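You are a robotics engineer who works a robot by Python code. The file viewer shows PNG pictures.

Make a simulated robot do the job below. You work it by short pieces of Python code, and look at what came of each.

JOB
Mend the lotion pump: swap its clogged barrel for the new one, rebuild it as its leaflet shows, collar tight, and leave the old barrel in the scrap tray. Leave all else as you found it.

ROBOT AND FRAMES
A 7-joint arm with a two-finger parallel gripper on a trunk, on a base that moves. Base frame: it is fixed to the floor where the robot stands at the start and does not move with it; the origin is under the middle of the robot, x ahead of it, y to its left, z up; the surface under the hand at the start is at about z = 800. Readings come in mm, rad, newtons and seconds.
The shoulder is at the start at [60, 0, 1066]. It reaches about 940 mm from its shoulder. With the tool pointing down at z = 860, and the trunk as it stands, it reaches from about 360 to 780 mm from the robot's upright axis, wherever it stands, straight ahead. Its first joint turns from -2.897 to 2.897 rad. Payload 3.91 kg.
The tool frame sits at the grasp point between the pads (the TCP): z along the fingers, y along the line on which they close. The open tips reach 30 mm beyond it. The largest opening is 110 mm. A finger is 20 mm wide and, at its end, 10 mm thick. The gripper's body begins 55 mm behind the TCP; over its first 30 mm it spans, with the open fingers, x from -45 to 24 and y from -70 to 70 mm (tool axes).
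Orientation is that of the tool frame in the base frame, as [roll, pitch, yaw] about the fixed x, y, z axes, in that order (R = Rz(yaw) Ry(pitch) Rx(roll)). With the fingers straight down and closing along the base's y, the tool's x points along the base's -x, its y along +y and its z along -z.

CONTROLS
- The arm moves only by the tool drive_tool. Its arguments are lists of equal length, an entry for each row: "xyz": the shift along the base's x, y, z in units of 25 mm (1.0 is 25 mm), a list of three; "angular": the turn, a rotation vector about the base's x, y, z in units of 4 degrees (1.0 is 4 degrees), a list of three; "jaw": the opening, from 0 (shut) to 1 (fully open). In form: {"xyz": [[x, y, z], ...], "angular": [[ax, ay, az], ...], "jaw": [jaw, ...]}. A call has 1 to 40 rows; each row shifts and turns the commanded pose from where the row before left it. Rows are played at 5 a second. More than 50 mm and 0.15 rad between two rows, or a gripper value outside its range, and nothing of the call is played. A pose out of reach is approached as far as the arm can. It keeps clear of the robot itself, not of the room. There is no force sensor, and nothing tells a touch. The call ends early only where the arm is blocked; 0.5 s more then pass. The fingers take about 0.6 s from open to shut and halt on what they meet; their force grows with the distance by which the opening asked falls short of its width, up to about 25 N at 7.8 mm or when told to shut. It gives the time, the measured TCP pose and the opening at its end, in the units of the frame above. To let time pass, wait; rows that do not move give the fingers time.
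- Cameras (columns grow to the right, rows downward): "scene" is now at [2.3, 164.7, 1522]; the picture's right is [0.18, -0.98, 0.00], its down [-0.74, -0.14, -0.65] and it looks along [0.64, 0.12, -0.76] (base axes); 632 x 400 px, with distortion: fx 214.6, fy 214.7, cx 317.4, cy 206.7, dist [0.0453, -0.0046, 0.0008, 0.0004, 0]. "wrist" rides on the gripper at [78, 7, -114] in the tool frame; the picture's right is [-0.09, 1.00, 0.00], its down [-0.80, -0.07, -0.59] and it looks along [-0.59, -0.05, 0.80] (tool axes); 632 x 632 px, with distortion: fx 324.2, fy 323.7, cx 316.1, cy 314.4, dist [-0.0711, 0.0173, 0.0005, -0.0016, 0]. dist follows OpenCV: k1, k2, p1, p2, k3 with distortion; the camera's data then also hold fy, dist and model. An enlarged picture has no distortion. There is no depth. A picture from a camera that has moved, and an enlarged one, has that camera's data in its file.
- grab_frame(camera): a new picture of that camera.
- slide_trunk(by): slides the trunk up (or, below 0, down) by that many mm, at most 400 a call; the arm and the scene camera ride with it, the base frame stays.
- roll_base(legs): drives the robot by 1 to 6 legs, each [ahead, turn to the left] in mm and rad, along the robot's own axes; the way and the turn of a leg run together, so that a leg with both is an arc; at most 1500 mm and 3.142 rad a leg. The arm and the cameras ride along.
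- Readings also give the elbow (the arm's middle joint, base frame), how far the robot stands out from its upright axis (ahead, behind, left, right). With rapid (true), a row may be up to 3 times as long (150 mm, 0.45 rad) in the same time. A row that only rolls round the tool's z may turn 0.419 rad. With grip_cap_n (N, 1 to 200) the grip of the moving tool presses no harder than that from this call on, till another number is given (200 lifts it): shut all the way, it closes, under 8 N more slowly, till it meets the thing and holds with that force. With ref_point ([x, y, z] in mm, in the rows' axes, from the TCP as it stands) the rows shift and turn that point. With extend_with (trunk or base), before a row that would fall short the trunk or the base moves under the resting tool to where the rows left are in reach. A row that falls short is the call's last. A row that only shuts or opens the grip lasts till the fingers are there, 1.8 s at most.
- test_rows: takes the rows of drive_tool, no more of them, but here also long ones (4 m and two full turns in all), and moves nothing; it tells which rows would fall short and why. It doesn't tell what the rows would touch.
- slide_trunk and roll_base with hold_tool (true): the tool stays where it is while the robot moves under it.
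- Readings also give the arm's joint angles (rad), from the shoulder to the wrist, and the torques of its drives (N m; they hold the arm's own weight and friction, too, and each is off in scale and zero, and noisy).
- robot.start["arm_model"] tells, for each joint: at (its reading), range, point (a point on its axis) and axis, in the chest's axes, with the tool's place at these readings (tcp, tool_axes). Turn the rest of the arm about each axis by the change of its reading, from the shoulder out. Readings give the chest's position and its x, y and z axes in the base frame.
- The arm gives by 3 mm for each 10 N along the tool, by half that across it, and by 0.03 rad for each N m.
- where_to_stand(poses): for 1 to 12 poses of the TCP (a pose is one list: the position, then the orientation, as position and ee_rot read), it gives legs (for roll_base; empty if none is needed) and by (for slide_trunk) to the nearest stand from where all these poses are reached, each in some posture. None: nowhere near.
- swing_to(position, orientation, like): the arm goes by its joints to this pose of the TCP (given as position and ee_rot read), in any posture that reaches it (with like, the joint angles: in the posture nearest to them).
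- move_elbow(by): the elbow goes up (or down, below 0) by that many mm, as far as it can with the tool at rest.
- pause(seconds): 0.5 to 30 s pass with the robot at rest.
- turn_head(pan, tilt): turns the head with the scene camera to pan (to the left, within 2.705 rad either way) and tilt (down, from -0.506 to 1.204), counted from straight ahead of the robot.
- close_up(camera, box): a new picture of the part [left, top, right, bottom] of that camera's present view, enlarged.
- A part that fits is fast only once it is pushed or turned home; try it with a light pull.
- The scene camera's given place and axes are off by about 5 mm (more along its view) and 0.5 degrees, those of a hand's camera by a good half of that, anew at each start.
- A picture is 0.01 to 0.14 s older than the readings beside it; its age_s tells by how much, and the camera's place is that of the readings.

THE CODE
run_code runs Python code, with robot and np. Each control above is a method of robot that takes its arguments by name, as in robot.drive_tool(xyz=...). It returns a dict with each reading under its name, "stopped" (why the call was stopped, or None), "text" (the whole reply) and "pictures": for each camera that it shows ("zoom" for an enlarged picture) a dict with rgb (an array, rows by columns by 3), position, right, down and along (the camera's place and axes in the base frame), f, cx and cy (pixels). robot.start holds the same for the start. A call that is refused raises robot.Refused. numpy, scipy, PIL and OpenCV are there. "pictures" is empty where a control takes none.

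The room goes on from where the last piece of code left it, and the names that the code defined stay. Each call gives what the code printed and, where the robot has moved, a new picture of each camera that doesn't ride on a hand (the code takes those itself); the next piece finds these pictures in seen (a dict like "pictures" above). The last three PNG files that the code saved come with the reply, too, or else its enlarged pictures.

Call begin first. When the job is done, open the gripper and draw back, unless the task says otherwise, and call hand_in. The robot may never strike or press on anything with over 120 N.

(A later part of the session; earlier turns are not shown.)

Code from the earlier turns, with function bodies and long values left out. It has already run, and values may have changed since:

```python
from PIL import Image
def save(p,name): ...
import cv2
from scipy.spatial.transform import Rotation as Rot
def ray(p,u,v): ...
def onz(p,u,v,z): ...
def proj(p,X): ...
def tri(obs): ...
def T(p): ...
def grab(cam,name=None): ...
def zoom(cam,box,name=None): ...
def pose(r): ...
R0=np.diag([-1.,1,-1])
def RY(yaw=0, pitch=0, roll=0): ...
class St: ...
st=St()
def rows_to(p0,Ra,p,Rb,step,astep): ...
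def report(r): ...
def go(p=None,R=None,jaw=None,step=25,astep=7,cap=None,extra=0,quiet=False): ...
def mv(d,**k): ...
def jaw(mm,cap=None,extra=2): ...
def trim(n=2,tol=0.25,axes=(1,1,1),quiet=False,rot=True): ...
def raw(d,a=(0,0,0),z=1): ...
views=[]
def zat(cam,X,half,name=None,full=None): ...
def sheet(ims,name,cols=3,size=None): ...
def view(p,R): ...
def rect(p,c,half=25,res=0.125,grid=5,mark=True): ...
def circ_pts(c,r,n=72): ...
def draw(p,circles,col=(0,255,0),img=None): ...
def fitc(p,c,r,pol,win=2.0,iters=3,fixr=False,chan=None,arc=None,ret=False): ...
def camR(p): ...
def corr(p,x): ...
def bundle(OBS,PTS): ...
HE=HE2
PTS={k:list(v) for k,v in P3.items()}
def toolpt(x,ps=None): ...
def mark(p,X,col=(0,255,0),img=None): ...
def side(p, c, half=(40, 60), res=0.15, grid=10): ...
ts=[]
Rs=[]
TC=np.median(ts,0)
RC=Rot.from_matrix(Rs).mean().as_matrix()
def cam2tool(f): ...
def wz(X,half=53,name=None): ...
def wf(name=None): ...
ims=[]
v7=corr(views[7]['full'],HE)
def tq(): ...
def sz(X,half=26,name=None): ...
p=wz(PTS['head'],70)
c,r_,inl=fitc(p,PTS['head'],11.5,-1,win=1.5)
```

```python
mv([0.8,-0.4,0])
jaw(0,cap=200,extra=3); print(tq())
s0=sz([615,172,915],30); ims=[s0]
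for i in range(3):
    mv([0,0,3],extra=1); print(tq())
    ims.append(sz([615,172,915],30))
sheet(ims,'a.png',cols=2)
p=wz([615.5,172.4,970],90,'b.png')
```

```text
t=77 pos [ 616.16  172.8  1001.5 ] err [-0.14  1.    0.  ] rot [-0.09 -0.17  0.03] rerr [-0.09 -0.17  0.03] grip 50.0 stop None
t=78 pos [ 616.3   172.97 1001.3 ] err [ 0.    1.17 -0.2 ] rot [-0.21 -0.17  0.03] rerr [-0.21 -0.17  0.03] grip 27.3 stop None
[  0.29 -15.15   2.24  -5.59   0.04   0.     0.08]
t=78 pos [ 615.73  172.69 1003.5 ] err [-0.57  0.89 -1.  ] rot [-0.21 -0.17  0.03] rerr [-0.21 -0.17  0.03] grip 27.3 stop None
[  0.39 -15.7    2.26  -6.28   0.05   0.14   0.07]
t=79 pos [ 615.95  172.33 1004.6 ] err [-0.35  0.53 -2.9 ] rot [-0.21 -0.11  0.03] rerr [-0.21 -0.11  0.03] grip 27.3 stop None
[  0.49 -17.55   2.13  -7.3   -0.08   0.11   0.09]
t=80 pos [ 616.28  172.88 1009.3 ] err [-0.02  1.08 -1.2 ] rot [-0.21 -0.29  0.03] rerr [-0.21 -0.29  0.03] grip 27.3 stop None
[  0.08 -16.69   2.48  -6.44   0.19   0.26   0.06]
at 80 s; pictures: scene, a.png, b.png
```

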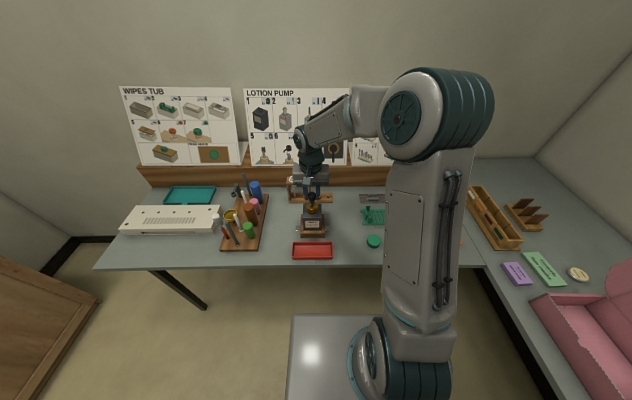

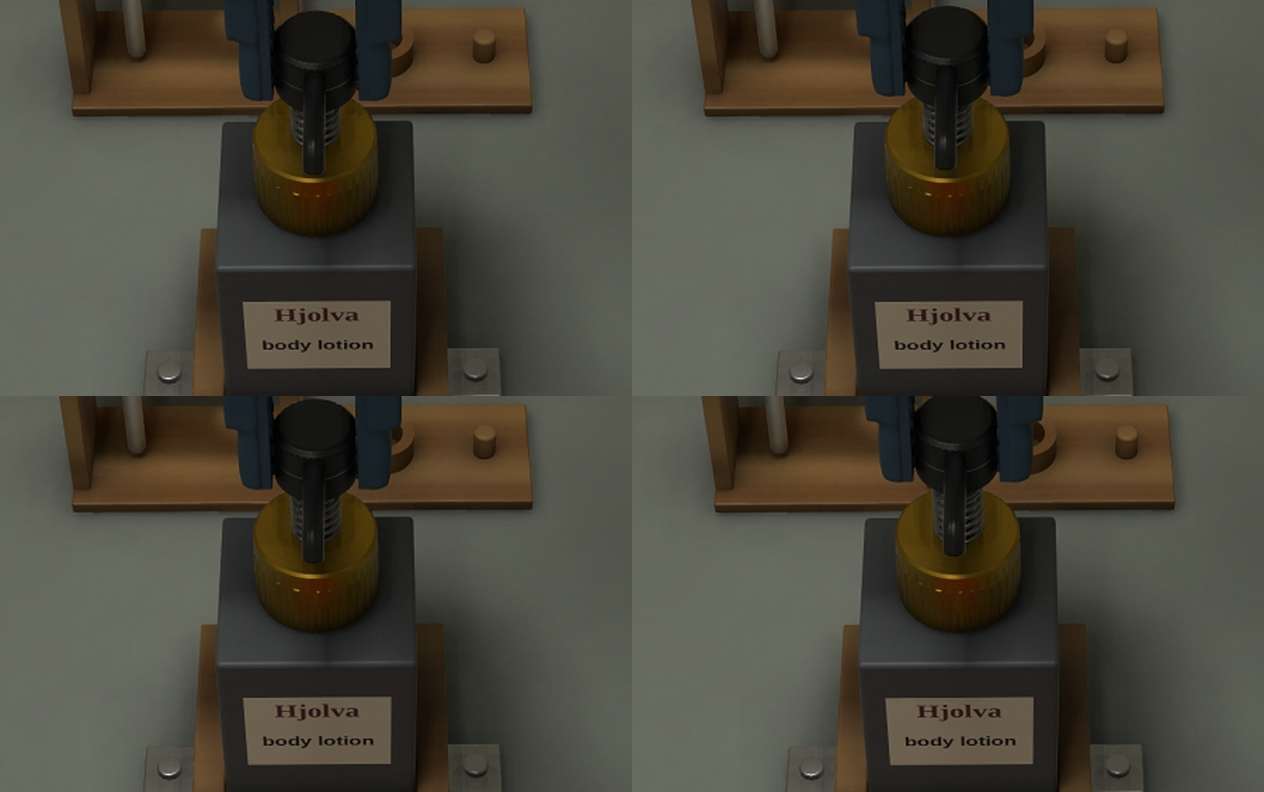

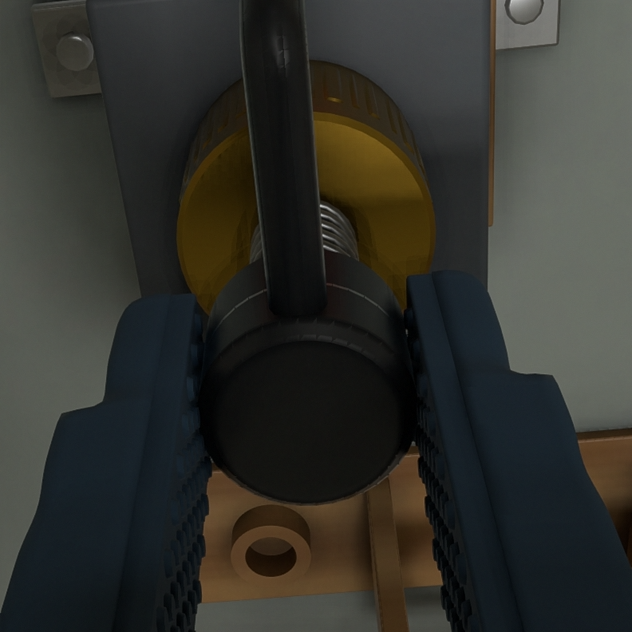

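```python
ims=[]
for d in [4,5,8,15]:
    mv([0,0,d],step=3,extra=1); print(tq())
    ims.append(sz([615,172,965],26))
sheet(ims,'a.png',cols=2)
p=wz([615.5,172.4,985],90,'b.png')
```

```text
t=80 pos [ 616.07  171.49 1014.2 ] err [-0.23 -0.31 -0.3 ] rot [-0.21 -0.17  0.03] rerr [-0.21 -0.17  0.03] grip 27.3 stop None
[  0.73 -15.53   2.34  -5.92   0.08   0.16   0.07]
t=81 pos [ 616.47  171.91 1019.1 ] err [ 0.17  0.11 -0.4 ] rot [-0.21 -0.17  0.03] rerr [-0.21 -0.17  0.03] grip 27.3 stop None
[  0.32 -15.43   2.22  -6.27   0.06   0.14   0.05]
t=82 pos [ 615.21  173.12 1027.  ] err [-1.09  1.32 -0.5 ] rot [-0.21 -0.17  0.03] rerr [-0.21 -0.17  0.03] grip 27.3 stop None
[ -0.38 -14.72   1.64  -5.87  -0.1    0.2    0.16]
t=83 pos [ 615.49  171.62 1042.2 ] err [-0.81 -0.18 -0.3 ] rot [-0.21 -0.17  0.03] rerr [-0.21 -0.17  0.03] grip 27.3 stop None
[  0.03 -14.96   2.25  -5.99   0.11   0.1    0.11]
at 83 s; pictures: scene, a.png, b.png
```

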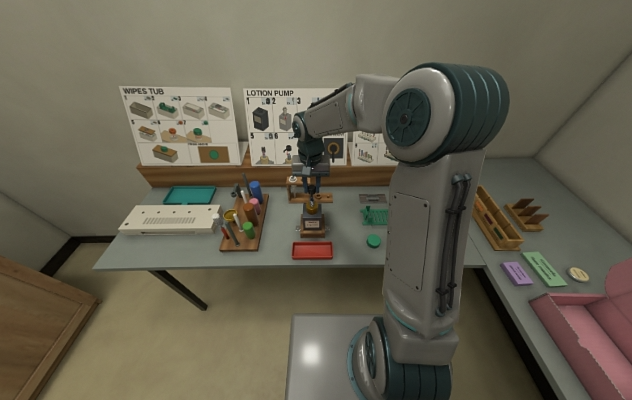

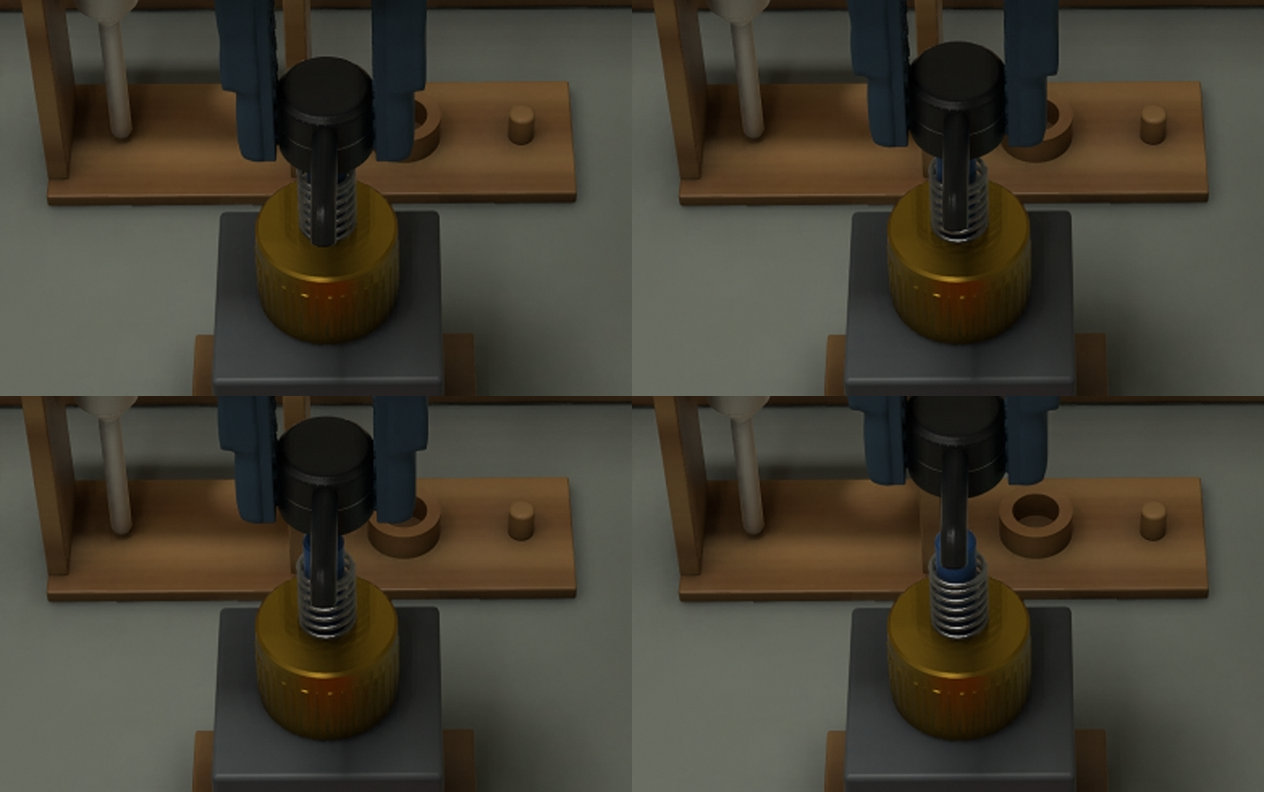

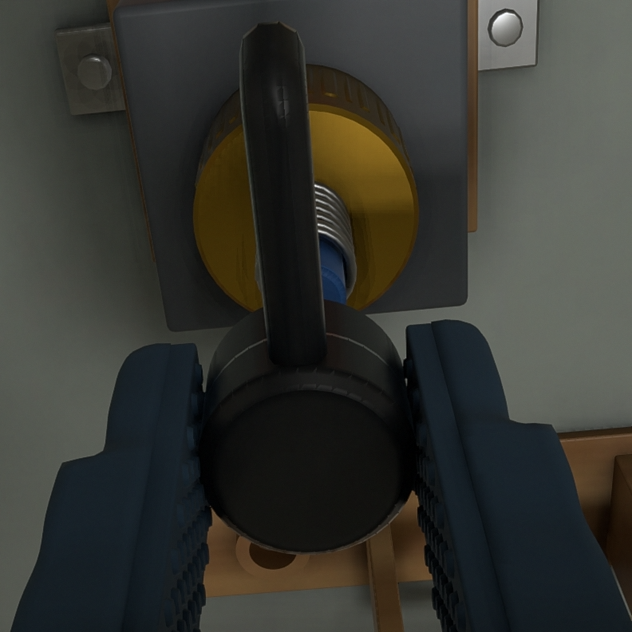

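```python
def infit(p,ctool,r0,pol,**k):
    # fit a circle that is square to the tool axis; result in tool coords
    P,R=p['pose']; q=dict(p)
    M=R0@R.T
    q['position']=M@(p['position']-P)
    for kk in ['right','down','along']: q[kk]=M@p[kk]
    c,r_,inl=fitc(q,R0@np.array(ctool,float),r0,pol,**k)
    return R0@c,r_,inl
print('head in hand',infit(p,[0,0,9.4],11.5,-1,win=1.5))
go([690,45,1045],quiet=True)
go([690,45,845],extra=2); print(tq())
def descend(z1,dz=1.5,thr=2.2,verbose=True):
    e0=None
    while st.p[2]>z1+1e-6:
        mv([0,0,-min(dz,st.p[2]-z1)],extra=1,quiet=True)
        p,_=pose(st.r); e=p-st.p
        if verbose: print('cmd z %.1f'%st.p[2],'err',e,'tq',tq()[[1,3,5]])
        if e[2]>thr: return True
    return False
descend(826)
p=wz(toolpt([0,0,25]),90,'b.png'); print('head in hand',infit(p,[0,0,9.4],11.5,-1,win=1.5),p['pose'][0])
```

```text
head in hand (array([ 0.12, -0.62,  9.4 ]), np.float64(11.419931935463822), np.float64(0.8333333333333334))
t=87 pos [689.69  44.77 843.4 ] err [-0.31 -0.23 -1.6 ] rot [-0.21 -0.17  0.03] rerr [-0.21 -0.17  0.03] grip 27.3 stop None
[ -0.19 -20.08   2.17  -4.59  -0.07  -0.06   0.12]
cmd z 843.5 err [-0.71 -0.65 -0.5 ] tq [-19.57  -4.42   0.04]
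cmd z 842.0 err [ 0.15 -0.03 -0.8 ] tq [-20.23  -4.24   0.11]
cmd z 840.5 err [ 0.44 -1.01 -0.5 ] tq [-19.92  -4.14   0.13]
cmd z 839.0 err [-0.44  1.03  0.6 ] tq [-19.7   -3.95  -0.03]
cmd z 837.5 err [-1.89 -1.82  0.7 ] tq [-19.73  -3.83   0.04]
cmd z 836.0 err [-0.47 -0.5  -0.7 ] tq [-19.83  -4.16   0.  ]
cmd z 834.5 err [-0.99 -0.08 -1.7 ] tq [-20.1   -4.18   0.04]
cmd z 833.0 err [-0.5  -0.19 -1.1 ] tq [-20.05  -4.31   0.  ]
cmd z 831.5 err [-0.13 -0.37 -0.8 ] tq [-19.29  -4.5    0.  ]
cmd z 830.0 err [-0.85  0.09 -0.4 ] tq [-19.06  -4.05   0.12]
cmd z 828.5 err [-0.87 -0.    1.1 ] tq [-17.35  -3.56   0.06]
cmd z 827.0 err [-0.87 -0.    2.6 ] tq [-16.37  -2.93   0.01]
head in hand (array([ 0.19, -0.6 ,  9.4 ]), np.float64(11.491950906281293), np.float64(0.7333333333333333)) [689.8   45.01 829.38]
at 93 s; pictures: scene, b.png
```

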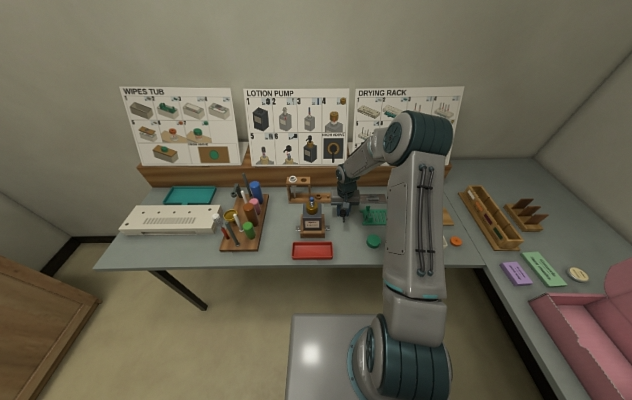

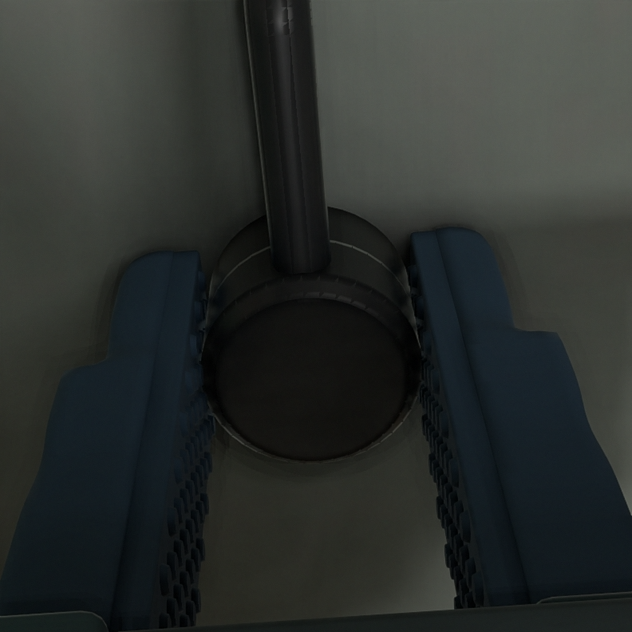

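```python
mv([0,0,2.5],extra=1); jaw(48,extra=3)
go([690,45,880],step=12,extra=1)
p=wz([690,45,820],70,'b.png')
HEADP,r_,inl=fitc(p,[689.7,44.4,820.2],11.5,-1,win=1.5); print(HEADP,r_,inl)
go([660,60,1000],quiet=True)
go([620,80,1010],RY(90,45),jaw=110/110,extra=2)
sv2=wz([615,173,960],100)
Image.fromarray(side(sv2,[615.5,172.4,950],half=(45,50),res=.11)).save('a.png')
```

```text
t=94 pos [689.15  45.09 829.6 ] err [-0.85  0.09  0.1 ] rot [-0.09 -0.17  0.03] rerr [-0.09 -0.17  0.03] grip 27.3 stop None
t=95 pos [689.15  45.09 829.6 ] err [-0.85  0.09  0.1 ] rot [-0.09 -0.17  0.03] rerr [-0.09 -0.17  0.03] grip 48.0 stop None
t=97 pos [688.14  44.7  880.2 ] err [-1.86 -0.3   0.2 ] rot [-0.09 -0.17  0.03] rerr [-0.09 -0.17  0.03] grip 48.0 stop None
[688.72  42.99 820.2 ] 11.702129017879601 0.9777777777777777
t=102 pos [ 618.77   79.99 1010.1 ] err [-1.23 -0.01  0.1 ] rot [ -0.32 -45.03  90.27] rerr [ 0.04 -0.23  0.05] grip 110.1 stop None
at 102 s; pictures: scene, b.png, a.png
```

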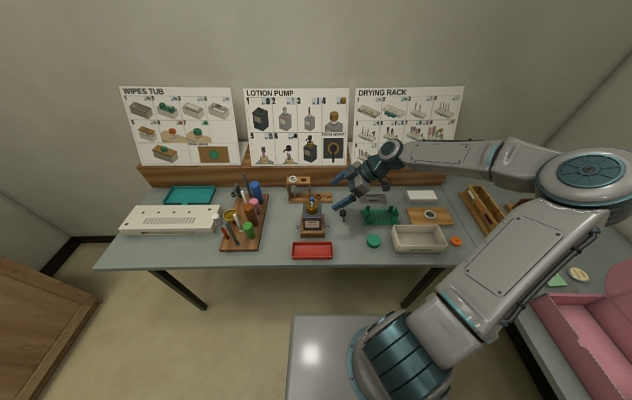

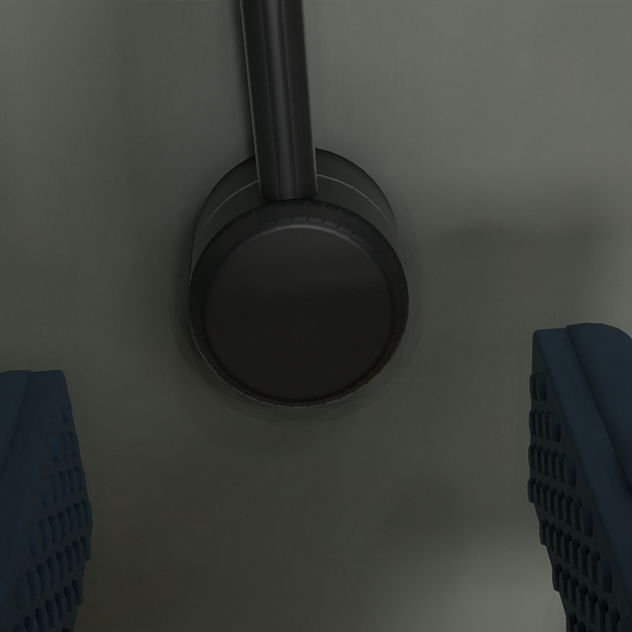

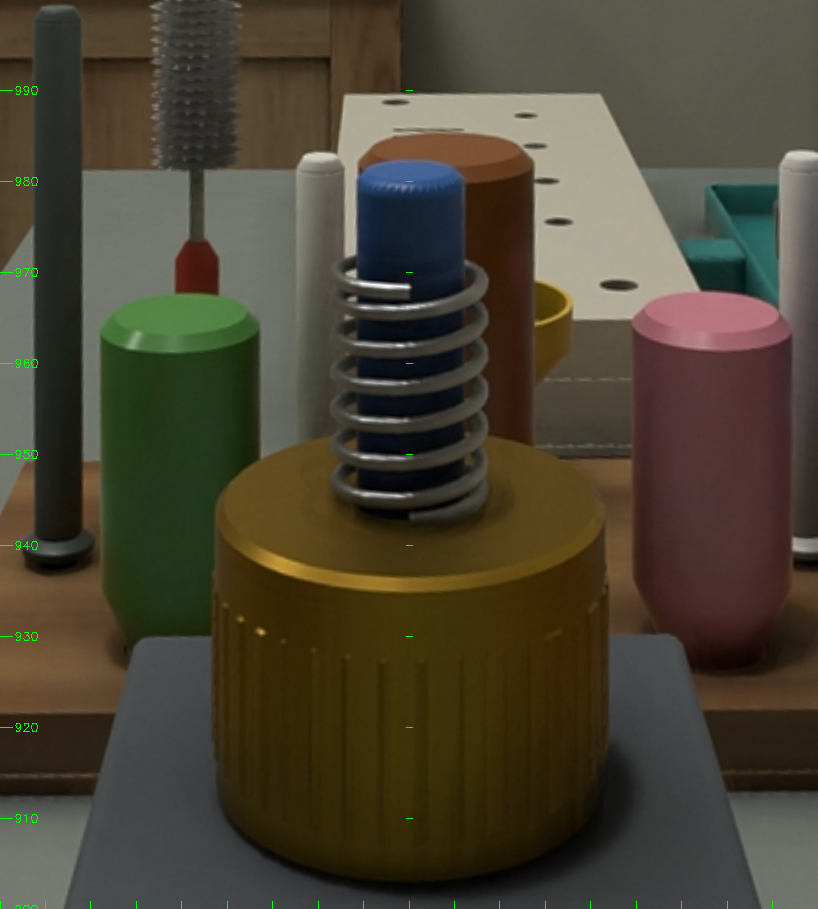

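```python
go([615,120,1060],RY(45,20),quiet=True)
go([615.5,172.4,1020],RY(0),jaw=36/110,extra=2)
BLUE=(-1,0,1)
p=wz([615.5,172.4,970],60)
c,r_,inl=fitc(p,[615.5,172.4,980],5.5,-1,win=1.5,arc=(-100,100),chan=(0,0,1)); print(c,r_,inl,p['pose'][0],'rel',c-p['pose'][0])
sheet([draw(p,[(c,r_)]),rect(p,[615.5,172.4,980],half=25,res=.08)],'a.png',cols=2)
```

```text
t=106 pos [ 614.06  172.55 1018.9 ] err [-1.44  0.15 -1.1 ] rot [-0.21 -0.23  0.03] rerr [-0.21 -0.23  0.03] grip 35.6 stop None
[613.86 171.77 980.  ] 5.9780064933322175 0.6714285714285714 [ 614.28  171.5  1019.14] rel [ -0.42   0.27 -39.14]
at 106 s; pictures: scene, a.png
```

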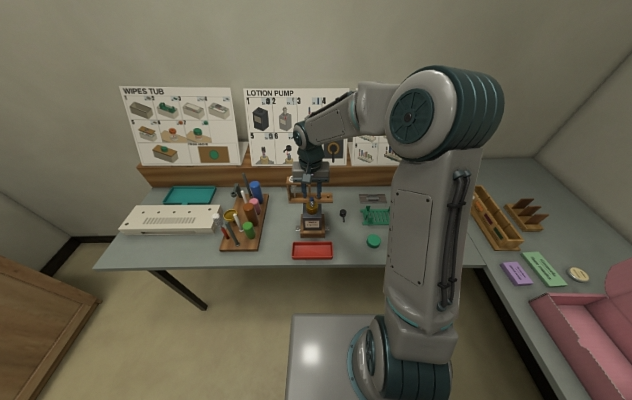

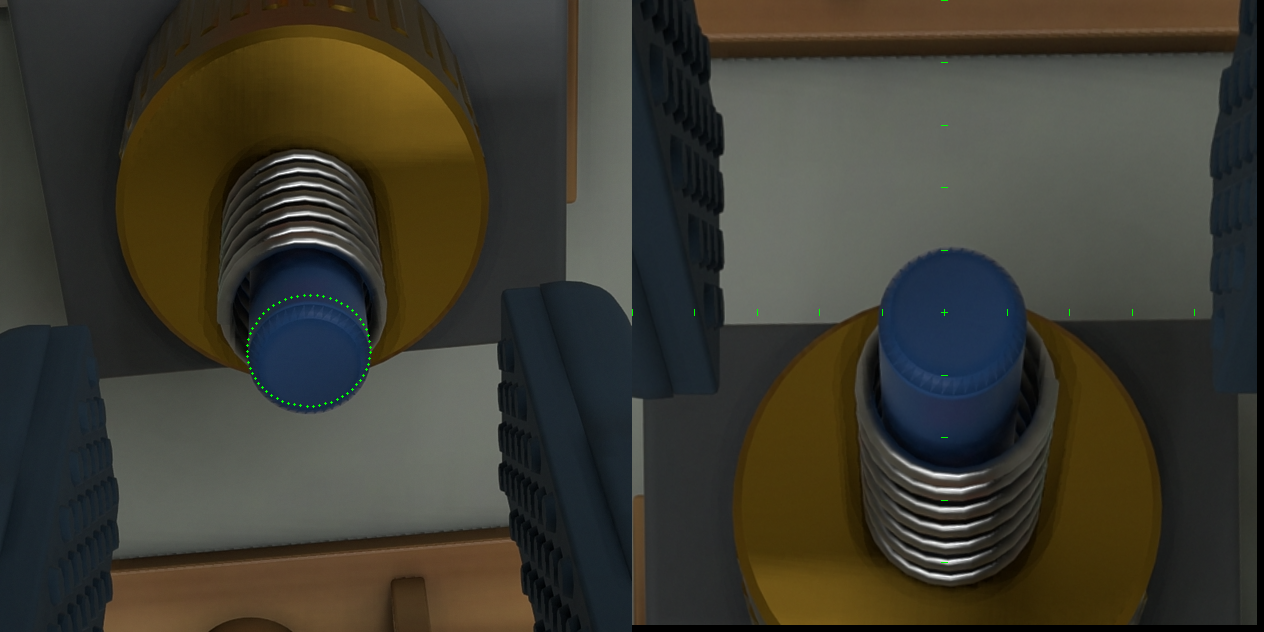

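```python
go([616.2,172.5,982],step=10,extra=2)
p0=wz([615.5,172.4,965],60); print(p0['pose'][0])
jaw(0,cap=8,extra=6)
p1=wz([615.5,172.4,965],60); print(p1['pose'][0]); zs=p1['pose'][0][2]
mv([0,0,8],step=3,extra=1)
p2=wz([615.5,172.4,970],60)
sheet([p0,p1,p2],'a.png')
sz([615,172,965],26,'b.png')
```

```text
t=107 pos [614.83 172.79 981.1 ] err [-1.37  0.29 -0.9 ] rot [-0.21 -0.23  0.09] rerr [-0.21 -0.23  0.09] grip 35.6 stop None
[615.01 171.74 980.38]
t=110 pos [615.29 172.58 981.4 ] err [-0.91  0.08 -0.6 ] rot [-0.21 -0.11  0.09] rerr [-0.21 -0.11  0.09] grip 17.6 stop None
[615.44 171.5  980.65]
t=111 pos [614.98 172.55 989.6 ] err [-1.22  0.05 -0.4 ] rot [-0.21 -0.23  0.09] rerr [-0.21 -0.23  0.09] grip 17.6 stop None
at 111 s; pictures: scene, a.png, b.png
```

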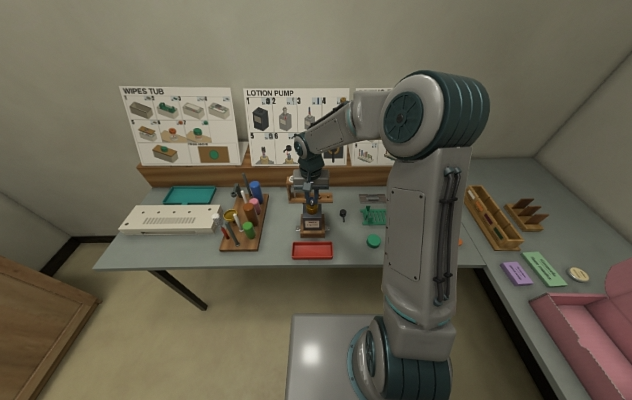

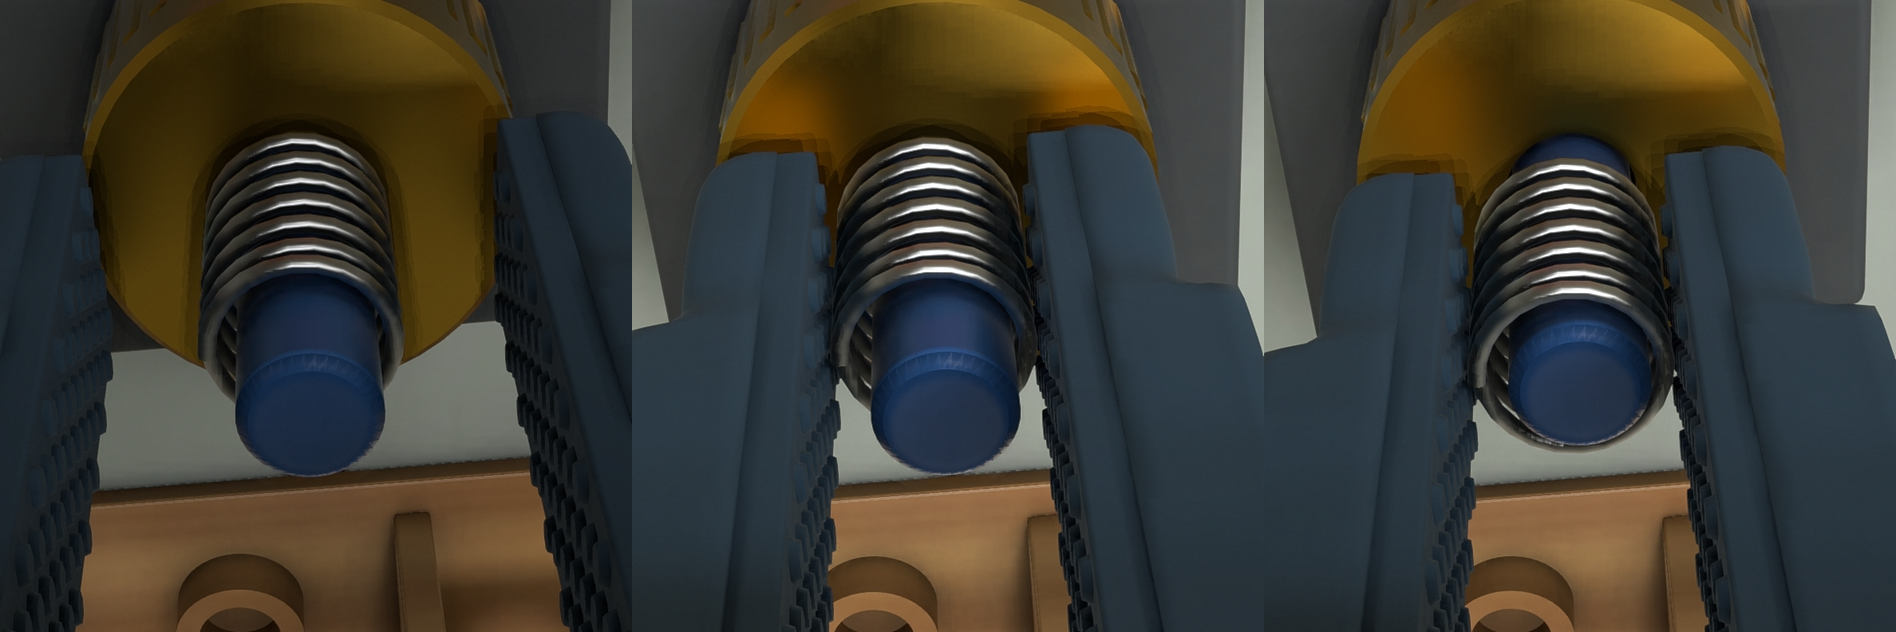

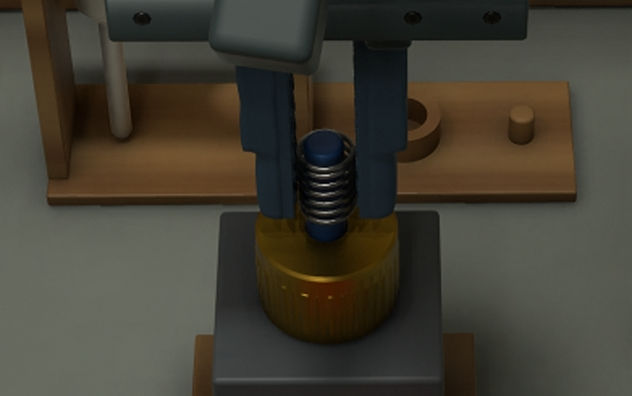

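```python
go([616.2,172.5,1030],step=5,extra=1)
ps=wz(toolpt([0,0,22]),53)
go([760,105,1000],quiet=True)
go([775,105,885],extra=2)
p=wz([785.5,105,825],70)
pegs=[]
for i in [0,4,5,6,7,8,9,10]:
    pegs.append(rect(corr(views[i]['ring'],HE),[785.5,105,816],half=15,res=.1))
sheet(pegs,'b.png',cols=4)
sheet([ps,p,rect(p,[785.5,105,816],half=25,res=.08)],'a.png')
```

```text
t=113 pos [ 614.98  172.55 1029.1 ] err [-1.22  0.05 -0.9 ] rot [-0.21 -0.11  0.09] rerr [-0.21 -0.11  0.09] grip 17.6 stop None
t=116 pos [776.46 106.52 883.6 ] err [ 1.46  1.52 -1.4 ] rot [-0.21 -0.23  0.21] rerr [-0.21 -0.23  0.21] grip 17.6 stop None
at 116 s; pictures: scene, b.png, a.png
```

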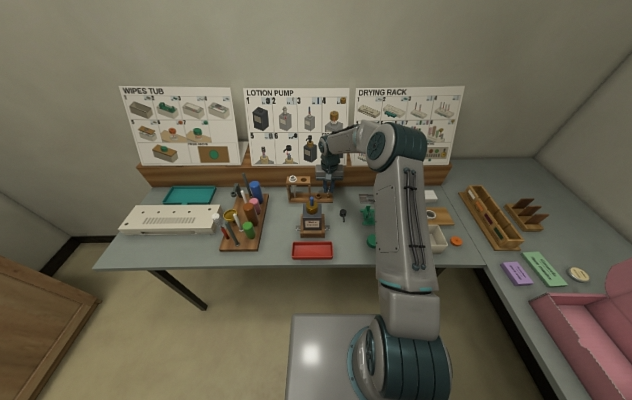

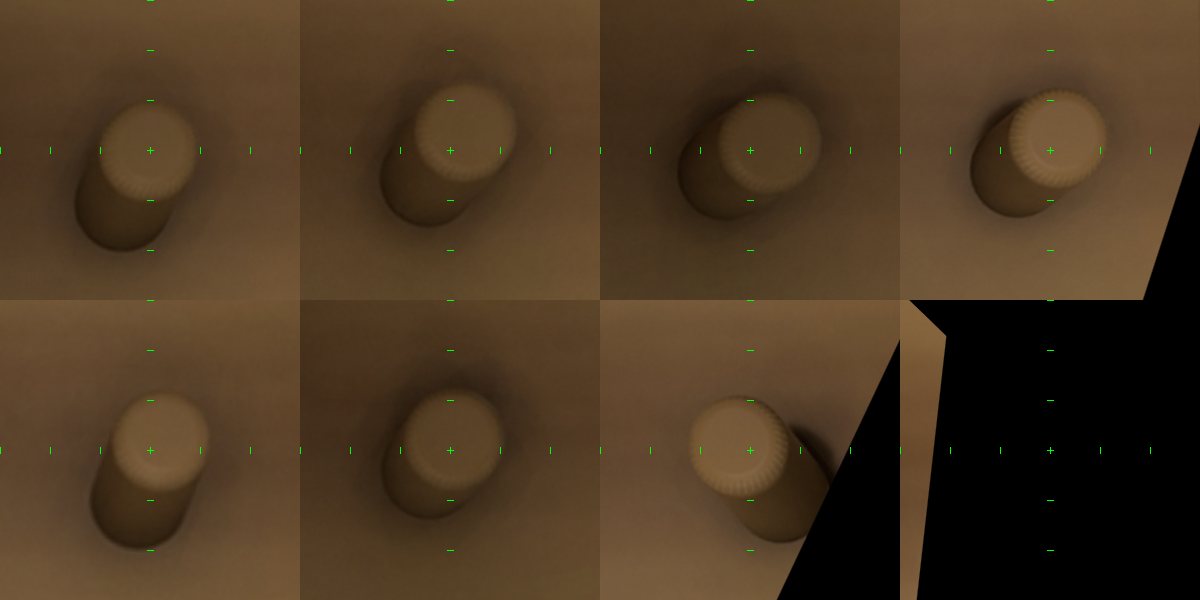

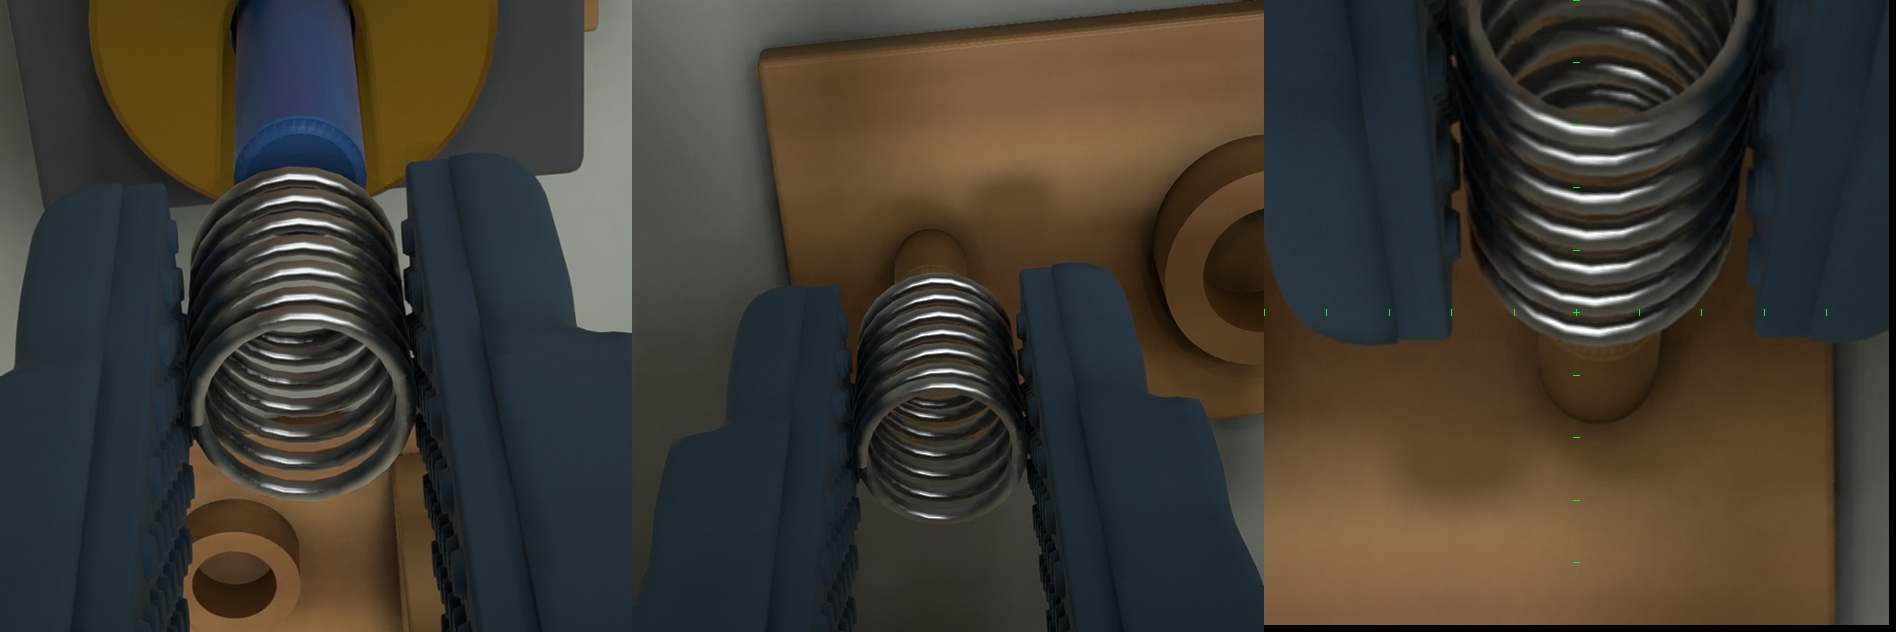

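```python
def tcirc(p,ct,r):
    P,R=p['pose']; return P+circ_pts(ct,r,60)@R.T
def dots(p,X,col,img=None):
    o=np.asarray(p['rgb']).astype(np.uint8).copy() if img is None else img
    for u,v in proj(p,X):
        if abs(u)<5000 and abs(v)<5000: cv2.circle(o,(int(round(u)),int(round(v))),1,col,-1)
    return o
go([785,103.5,862],step=12,extra=2)
p=wz([785.5,105,825],53); print(p['pose'][0])
o=draw(p,[([786.2,104.3,817],5),([786.2,104.3,803],5)])
o=dots(p,tcirc(p,[0,-.6,36.4],8.7),(255,0,0),o); o=dots(p,tcirc(p,[0,-.6,12],8.7),(255,0,0),o)
sheet([p,o],'a.png',cols=2)
sz([786,104,820],26,'b.png')
```

```text
t=117 pos [784.3 106.3 861. ] err [-0.7  2.8 -1. ] rot [-0.21 -0.11  0.21] rerr [-0.21 -0.11  0.21] grip 17.6 stop None
[785.19 104.64 860.72]
at 117 s; pictures: scene, a.png, b.png
```

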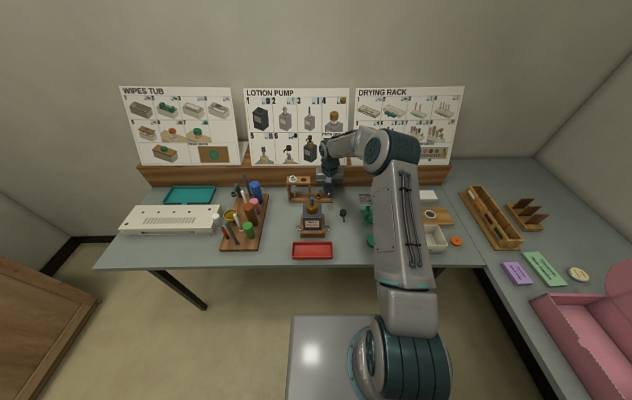

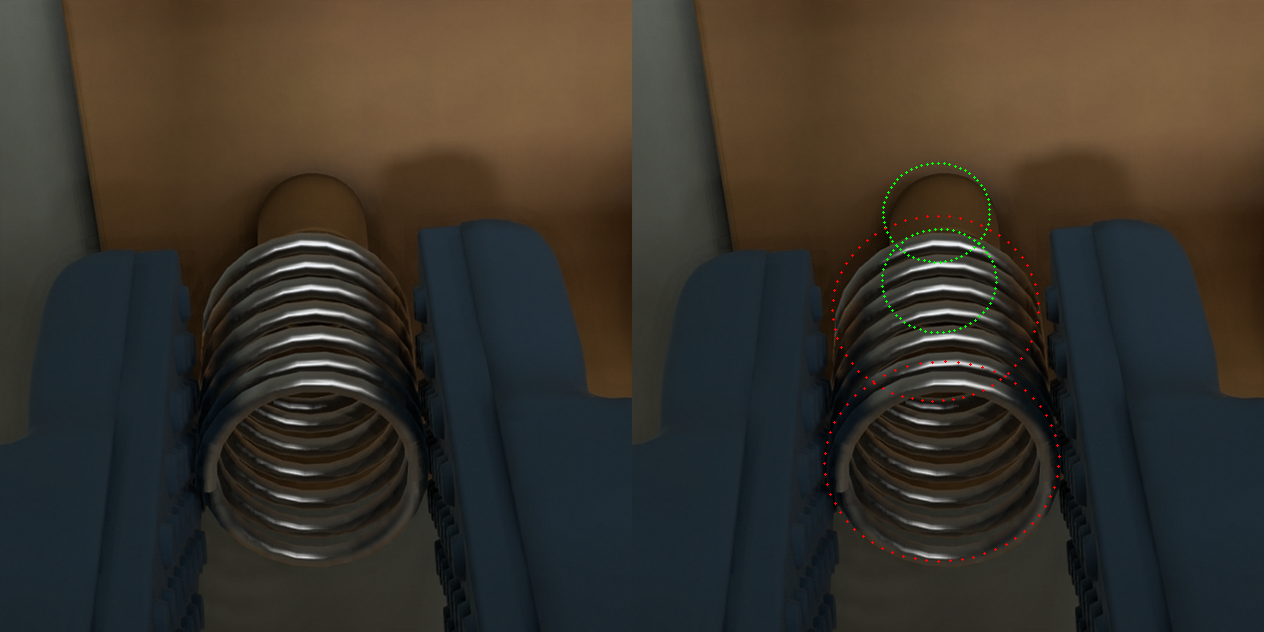

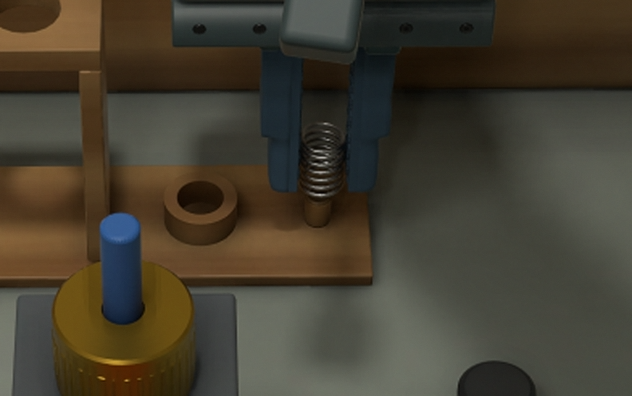

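```python
mv([0.6,0,-8],step=3,extra=1)
descend(839,dz=2,thr=1.5)
p=wz([785.5,105,820],53,'a.png'); print(p['pose'][0])
sz([786,104,820],26,'b.png')
```

```text
t=118 pos [784.66 103.77 854.1 ] err [-0.94  0.27  0.1 ] rot [-0.21 -0.11  0.21] rerr [-0.21 -0.11  0.21] grip 17.6 stop None
cmd z 852.0 err [-0.13 -1.15 -0.5 ] tq [-23.1   -5.45   0.19]
cmd z 850.0 err [ 0.24  0.51 -0.9 ] tq [-23.69  -5.36   0.03]
cmd z 848.0 err [ 0.42 -0.04 -0.1 ] tq [-22.67  -5.06   0.21]
cmd z 846.0 err [-0.12 -0.64 -0.4 ] tq [-23.54  -5.56   0.17]
cmd z 844.0 err [1.09 0.63 0.2 ] tq [-23.2   -5.48   0.35]
cmd z 842.0 err [ 0.5  -0.16 -0.1 ] tq [-23.05  -5.38   0.11]
cmd z 840.0 err [-0.43 -0.67  2.1 ] tq [-21.43  -4.23   0.35]
[785.16 102.79 841.22]
at 122 s; pictures: scene, a.png, b.png
```

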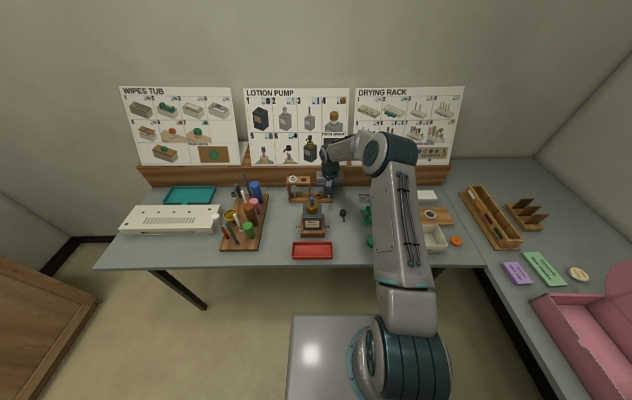

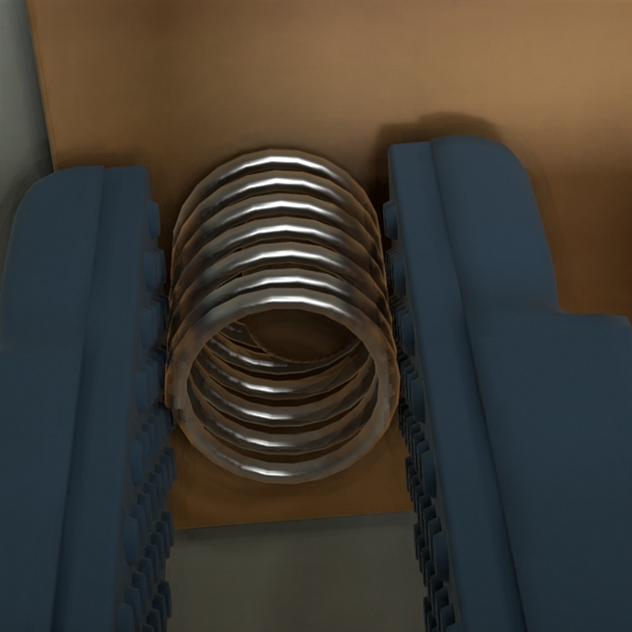

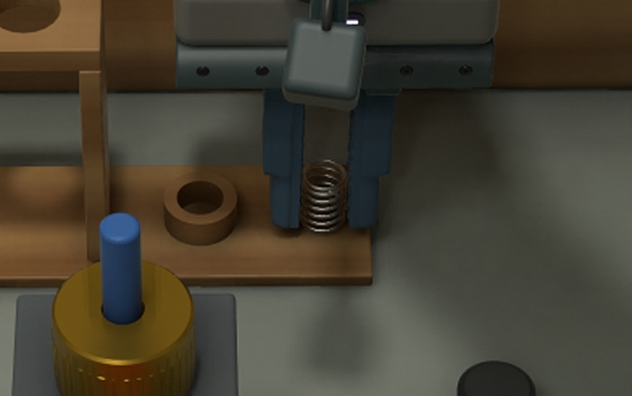

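```python
mv([0,0,2],extra=1); jaw(30,extra=3)
go([785.6,103.5,885],step=8,extra=1)
pspr=wz([785.5,105,820],53,'b.png')
go([740,105,1030],quiet=True)
go([615.8,172.3,1030],RY(0),jaw=64/110,extra=2)
def collar(p,z=943.5,c0=(615.5,172.3)):
    return fitc(p,[c0[0],c0[1],z],20.3,-1,win=1.2,chan=(1,0.5,-1))
ims=[]
for yaw in [0,-90]:
    go(R=RY(yaw),extra=2)
    p=wz([615.5,172.4,950],70); c,r_,inl=collar(p); print(c,r_,inl,p['pose'][0],'rel',c-p['pose'][0]); ims.append(draw(p,[(c,r_)]))
sheet(ims,'a.png',cols=2)
print(st.r['text'])
```

```text
t=122 pos [785.26 102.81 842.1 ] err [-0.34 -0.69  0.1 ] rot [-0.09 -0.11  0.21] rerr [-0.09 -0.11  0.21] grip 17.6 stop None
t=124 pos [785.19 102.93 843.2 ] err [-0.41 -0.57  1.2 ] rot [-0.09 -0.11  0.21] rerr [-0.09 -0.11  0.21] grip 29.4 stop None
t=125 pos [784.6  103.06 884.4 ] err [-1.   -0.44 -0.6 ] rot [-0.09 -0.23  0.32] rerr [-0.09 -0.23  0.32] grip 29.4 stop None
t=129 pos [ 618.3   171.81 1030.2 ] err [ 2.5  -0.49  0.2 ] rot [-0.21 -0.23  0.21] rerr [-0.21 -0.23  0.21] grip 63.5 stop None
t=129 pos [ 618.39  171.79 1030.3 ] err [ 2.59 -0.51  0.3 ] rot [-0.09 -0.11  0.21] rerr [-0.09 -0.11  0.21] grip 63.5 stop None
[615.92 171.07 943.5 ] 20.77273319468282 0.5666666666666667 [ 616.65  171.16 1029.12] rel [ -0.73  -0.09 -85.62]
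t=132 pos [ 616.29  170.62 1029.7 ] err [ 0.49 -1.68 -0.3 ] rot [ -0.26  -0.11 -89.99] rerr [-0.11  0.26  0.01] grip 63.5 stop None
[615.95 172.57 943.5 ] 20.966895468715858 0.4444444444444444 [ 616.16  171.77 1030.07] rel [ -0.21   0.8  -86.57]
clock: 132.5
position: [564.2, 301.0, 1029.7]
ee_rot: [-3.137, 0.002, 1.791]
grip_width: 63.5
joint angles: [-0.161, 0.4, 0.251, 1.787, -0.115, 0.974, 2.028]
joint torques: [0.25, -14.67, 1.0, -6.55, -0.03, 0.14, 0.03]
elbow: [318.6, 111.0, 1402.6]
joints allow a turn about the tool's z of: [1.047, -5.76]
trunk travel left (down, up): [-511.0, 99.0]
robot x, y, heading: [97.6, 22.7, 0.22]
stands out: [574.0, 256.0, 275.0, 258.0]
chest position: [95.0, 22.6, 1065.8]
chest axes: [[0.9759, 0.2182, -0.0001], [-0.2182, 0.9759, -0.0002], [0.0001, 0.0002, 1.0]]
head pan, tilt: [0.0, 0.85]
at 133 s; pictures: scene, b.png, a.png
```

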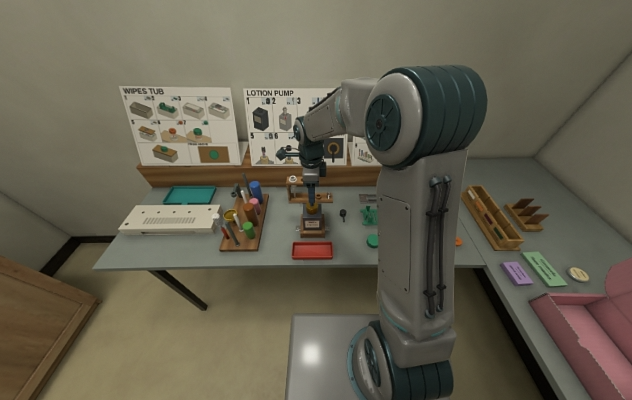

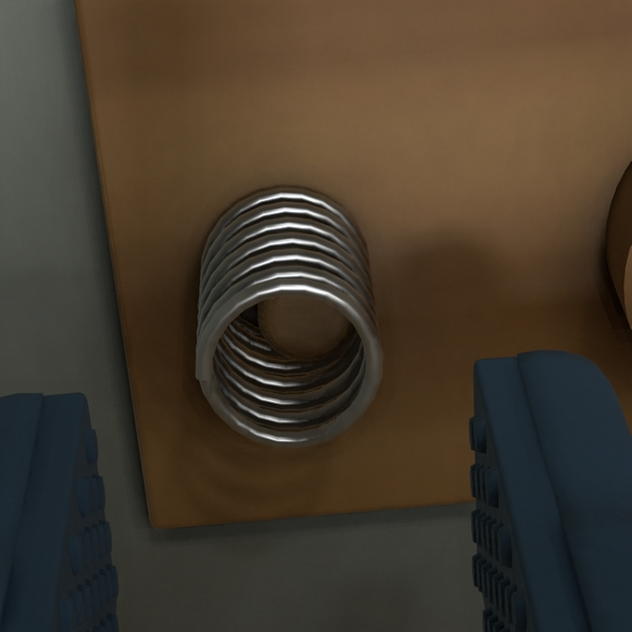

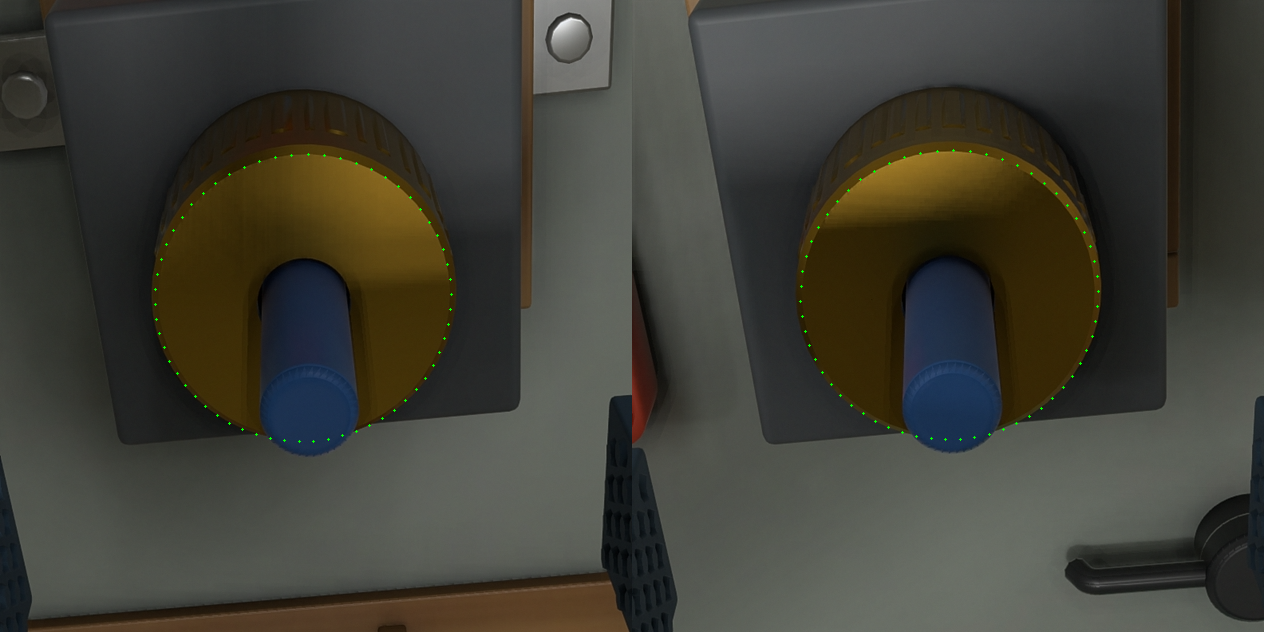

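```python
go([616,172.6,948],step=12,extra=2,cap=200)
p=wz([615.5,172.4,935],85); c,r_,inl=collar(p); print(c,r_,inl,p['pose'][0],'rel',c-p['pose'][0])
jaw(0,cap=200,extra=3); print(tq())
def hand(half=85,ct=(0,0,15),name=None):
    f=wf(); u,v=proj(f,toolpt(ct,f['pose']))[0]
    z=zoom('wrist',[round(u)-half,round(v)-half,round(u)+half,round(v)+half]); p=corr(z,HE); p['pose']=cam2tool(z)
    if name: save(p,name)
    return p
ims=[hand()]
for y in [-85,-80,-70,-60,-45]:
    go(R=RY(y),astep=4,extra=1); print(tq()); ims.append(hand())
sheet(ims,'a.png')
```

```text
t=134 pos [615.52 172.23 949.  ] err [-0.48 -0.37  1.  ] rot [ -0.26  -0.11 -89.82] rerr [-0.12  0.26  0.18] grip 63.5 stop None
[614.77 173.2  943.5 ] 21.23585947625963 0.8555555555555555 [615.36 171.87 948.3 ] rel [-0.59  1.33 -4.8 ]
t=136 pos [615.64 172.3  949.  ] err [-0.36 -0.3   1.  ] rot [ -0.26  -0.11 -89.82] rerr [-0.12  0.26  0.18] grip 42.2 stop None
[ -0.1  -16.49   1.12  -5.22   0.05   0.     0.08]
t=136 pos [615.74 172.28 949.  ] err [-0.26 -0.32  1.  ] rot [ -0.26  -0.29 -85.69] rerr [-0.31  0.24 -0.69] grip 42.2 stop None
[ -0.01 -16.16   1.71  -5.24  -0.34   0.06  -0.26]
t=137 pos [615.84 172.26 949.1 ] err [-0.16 -0.34  1.1 ] rot [ -0.21  -0.06 -80.36] rerr [-0.09  0.19 -0.36] grip 42.2 stop None
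[  0.04 -16.32   1.89  -5.65  -0.18   0.12  -0.24]
t=138 pos [615.95 172.33 949.2 ] err [-0.05 -0.27  1.2 ] rot [ -0.49   0.   -70.28] rerr [-0.17  0.46 -0.28] grip 42.2 stop None
[ -0.06 -15.91   1.93  -5.41  -0.07   0.12  -0.09]
t=139 pos [615.57 172.01 949.8 ] err [-0.43 -0.59  1.8 ] rot [ -0.38   0.   -59.85] rerr [-0.19  0.33  0.15] grip 42.7 stop None
[  0.5  -14.6    2.03  -5.04  -0.07   0.08   0.02]
t=140 pos [615.72 172.18 950.  ] err [-0.28 -0.42  2.  ] rot [ -0.44  -0.11 -45.07] rerr [-0.39  0.23 -0.07] grip 42.7 stop None
[  0.47 -14.69   2.59  -4.46   0.04   0.04  -0.01]
at 140 s; pictures: scene, a.png
```

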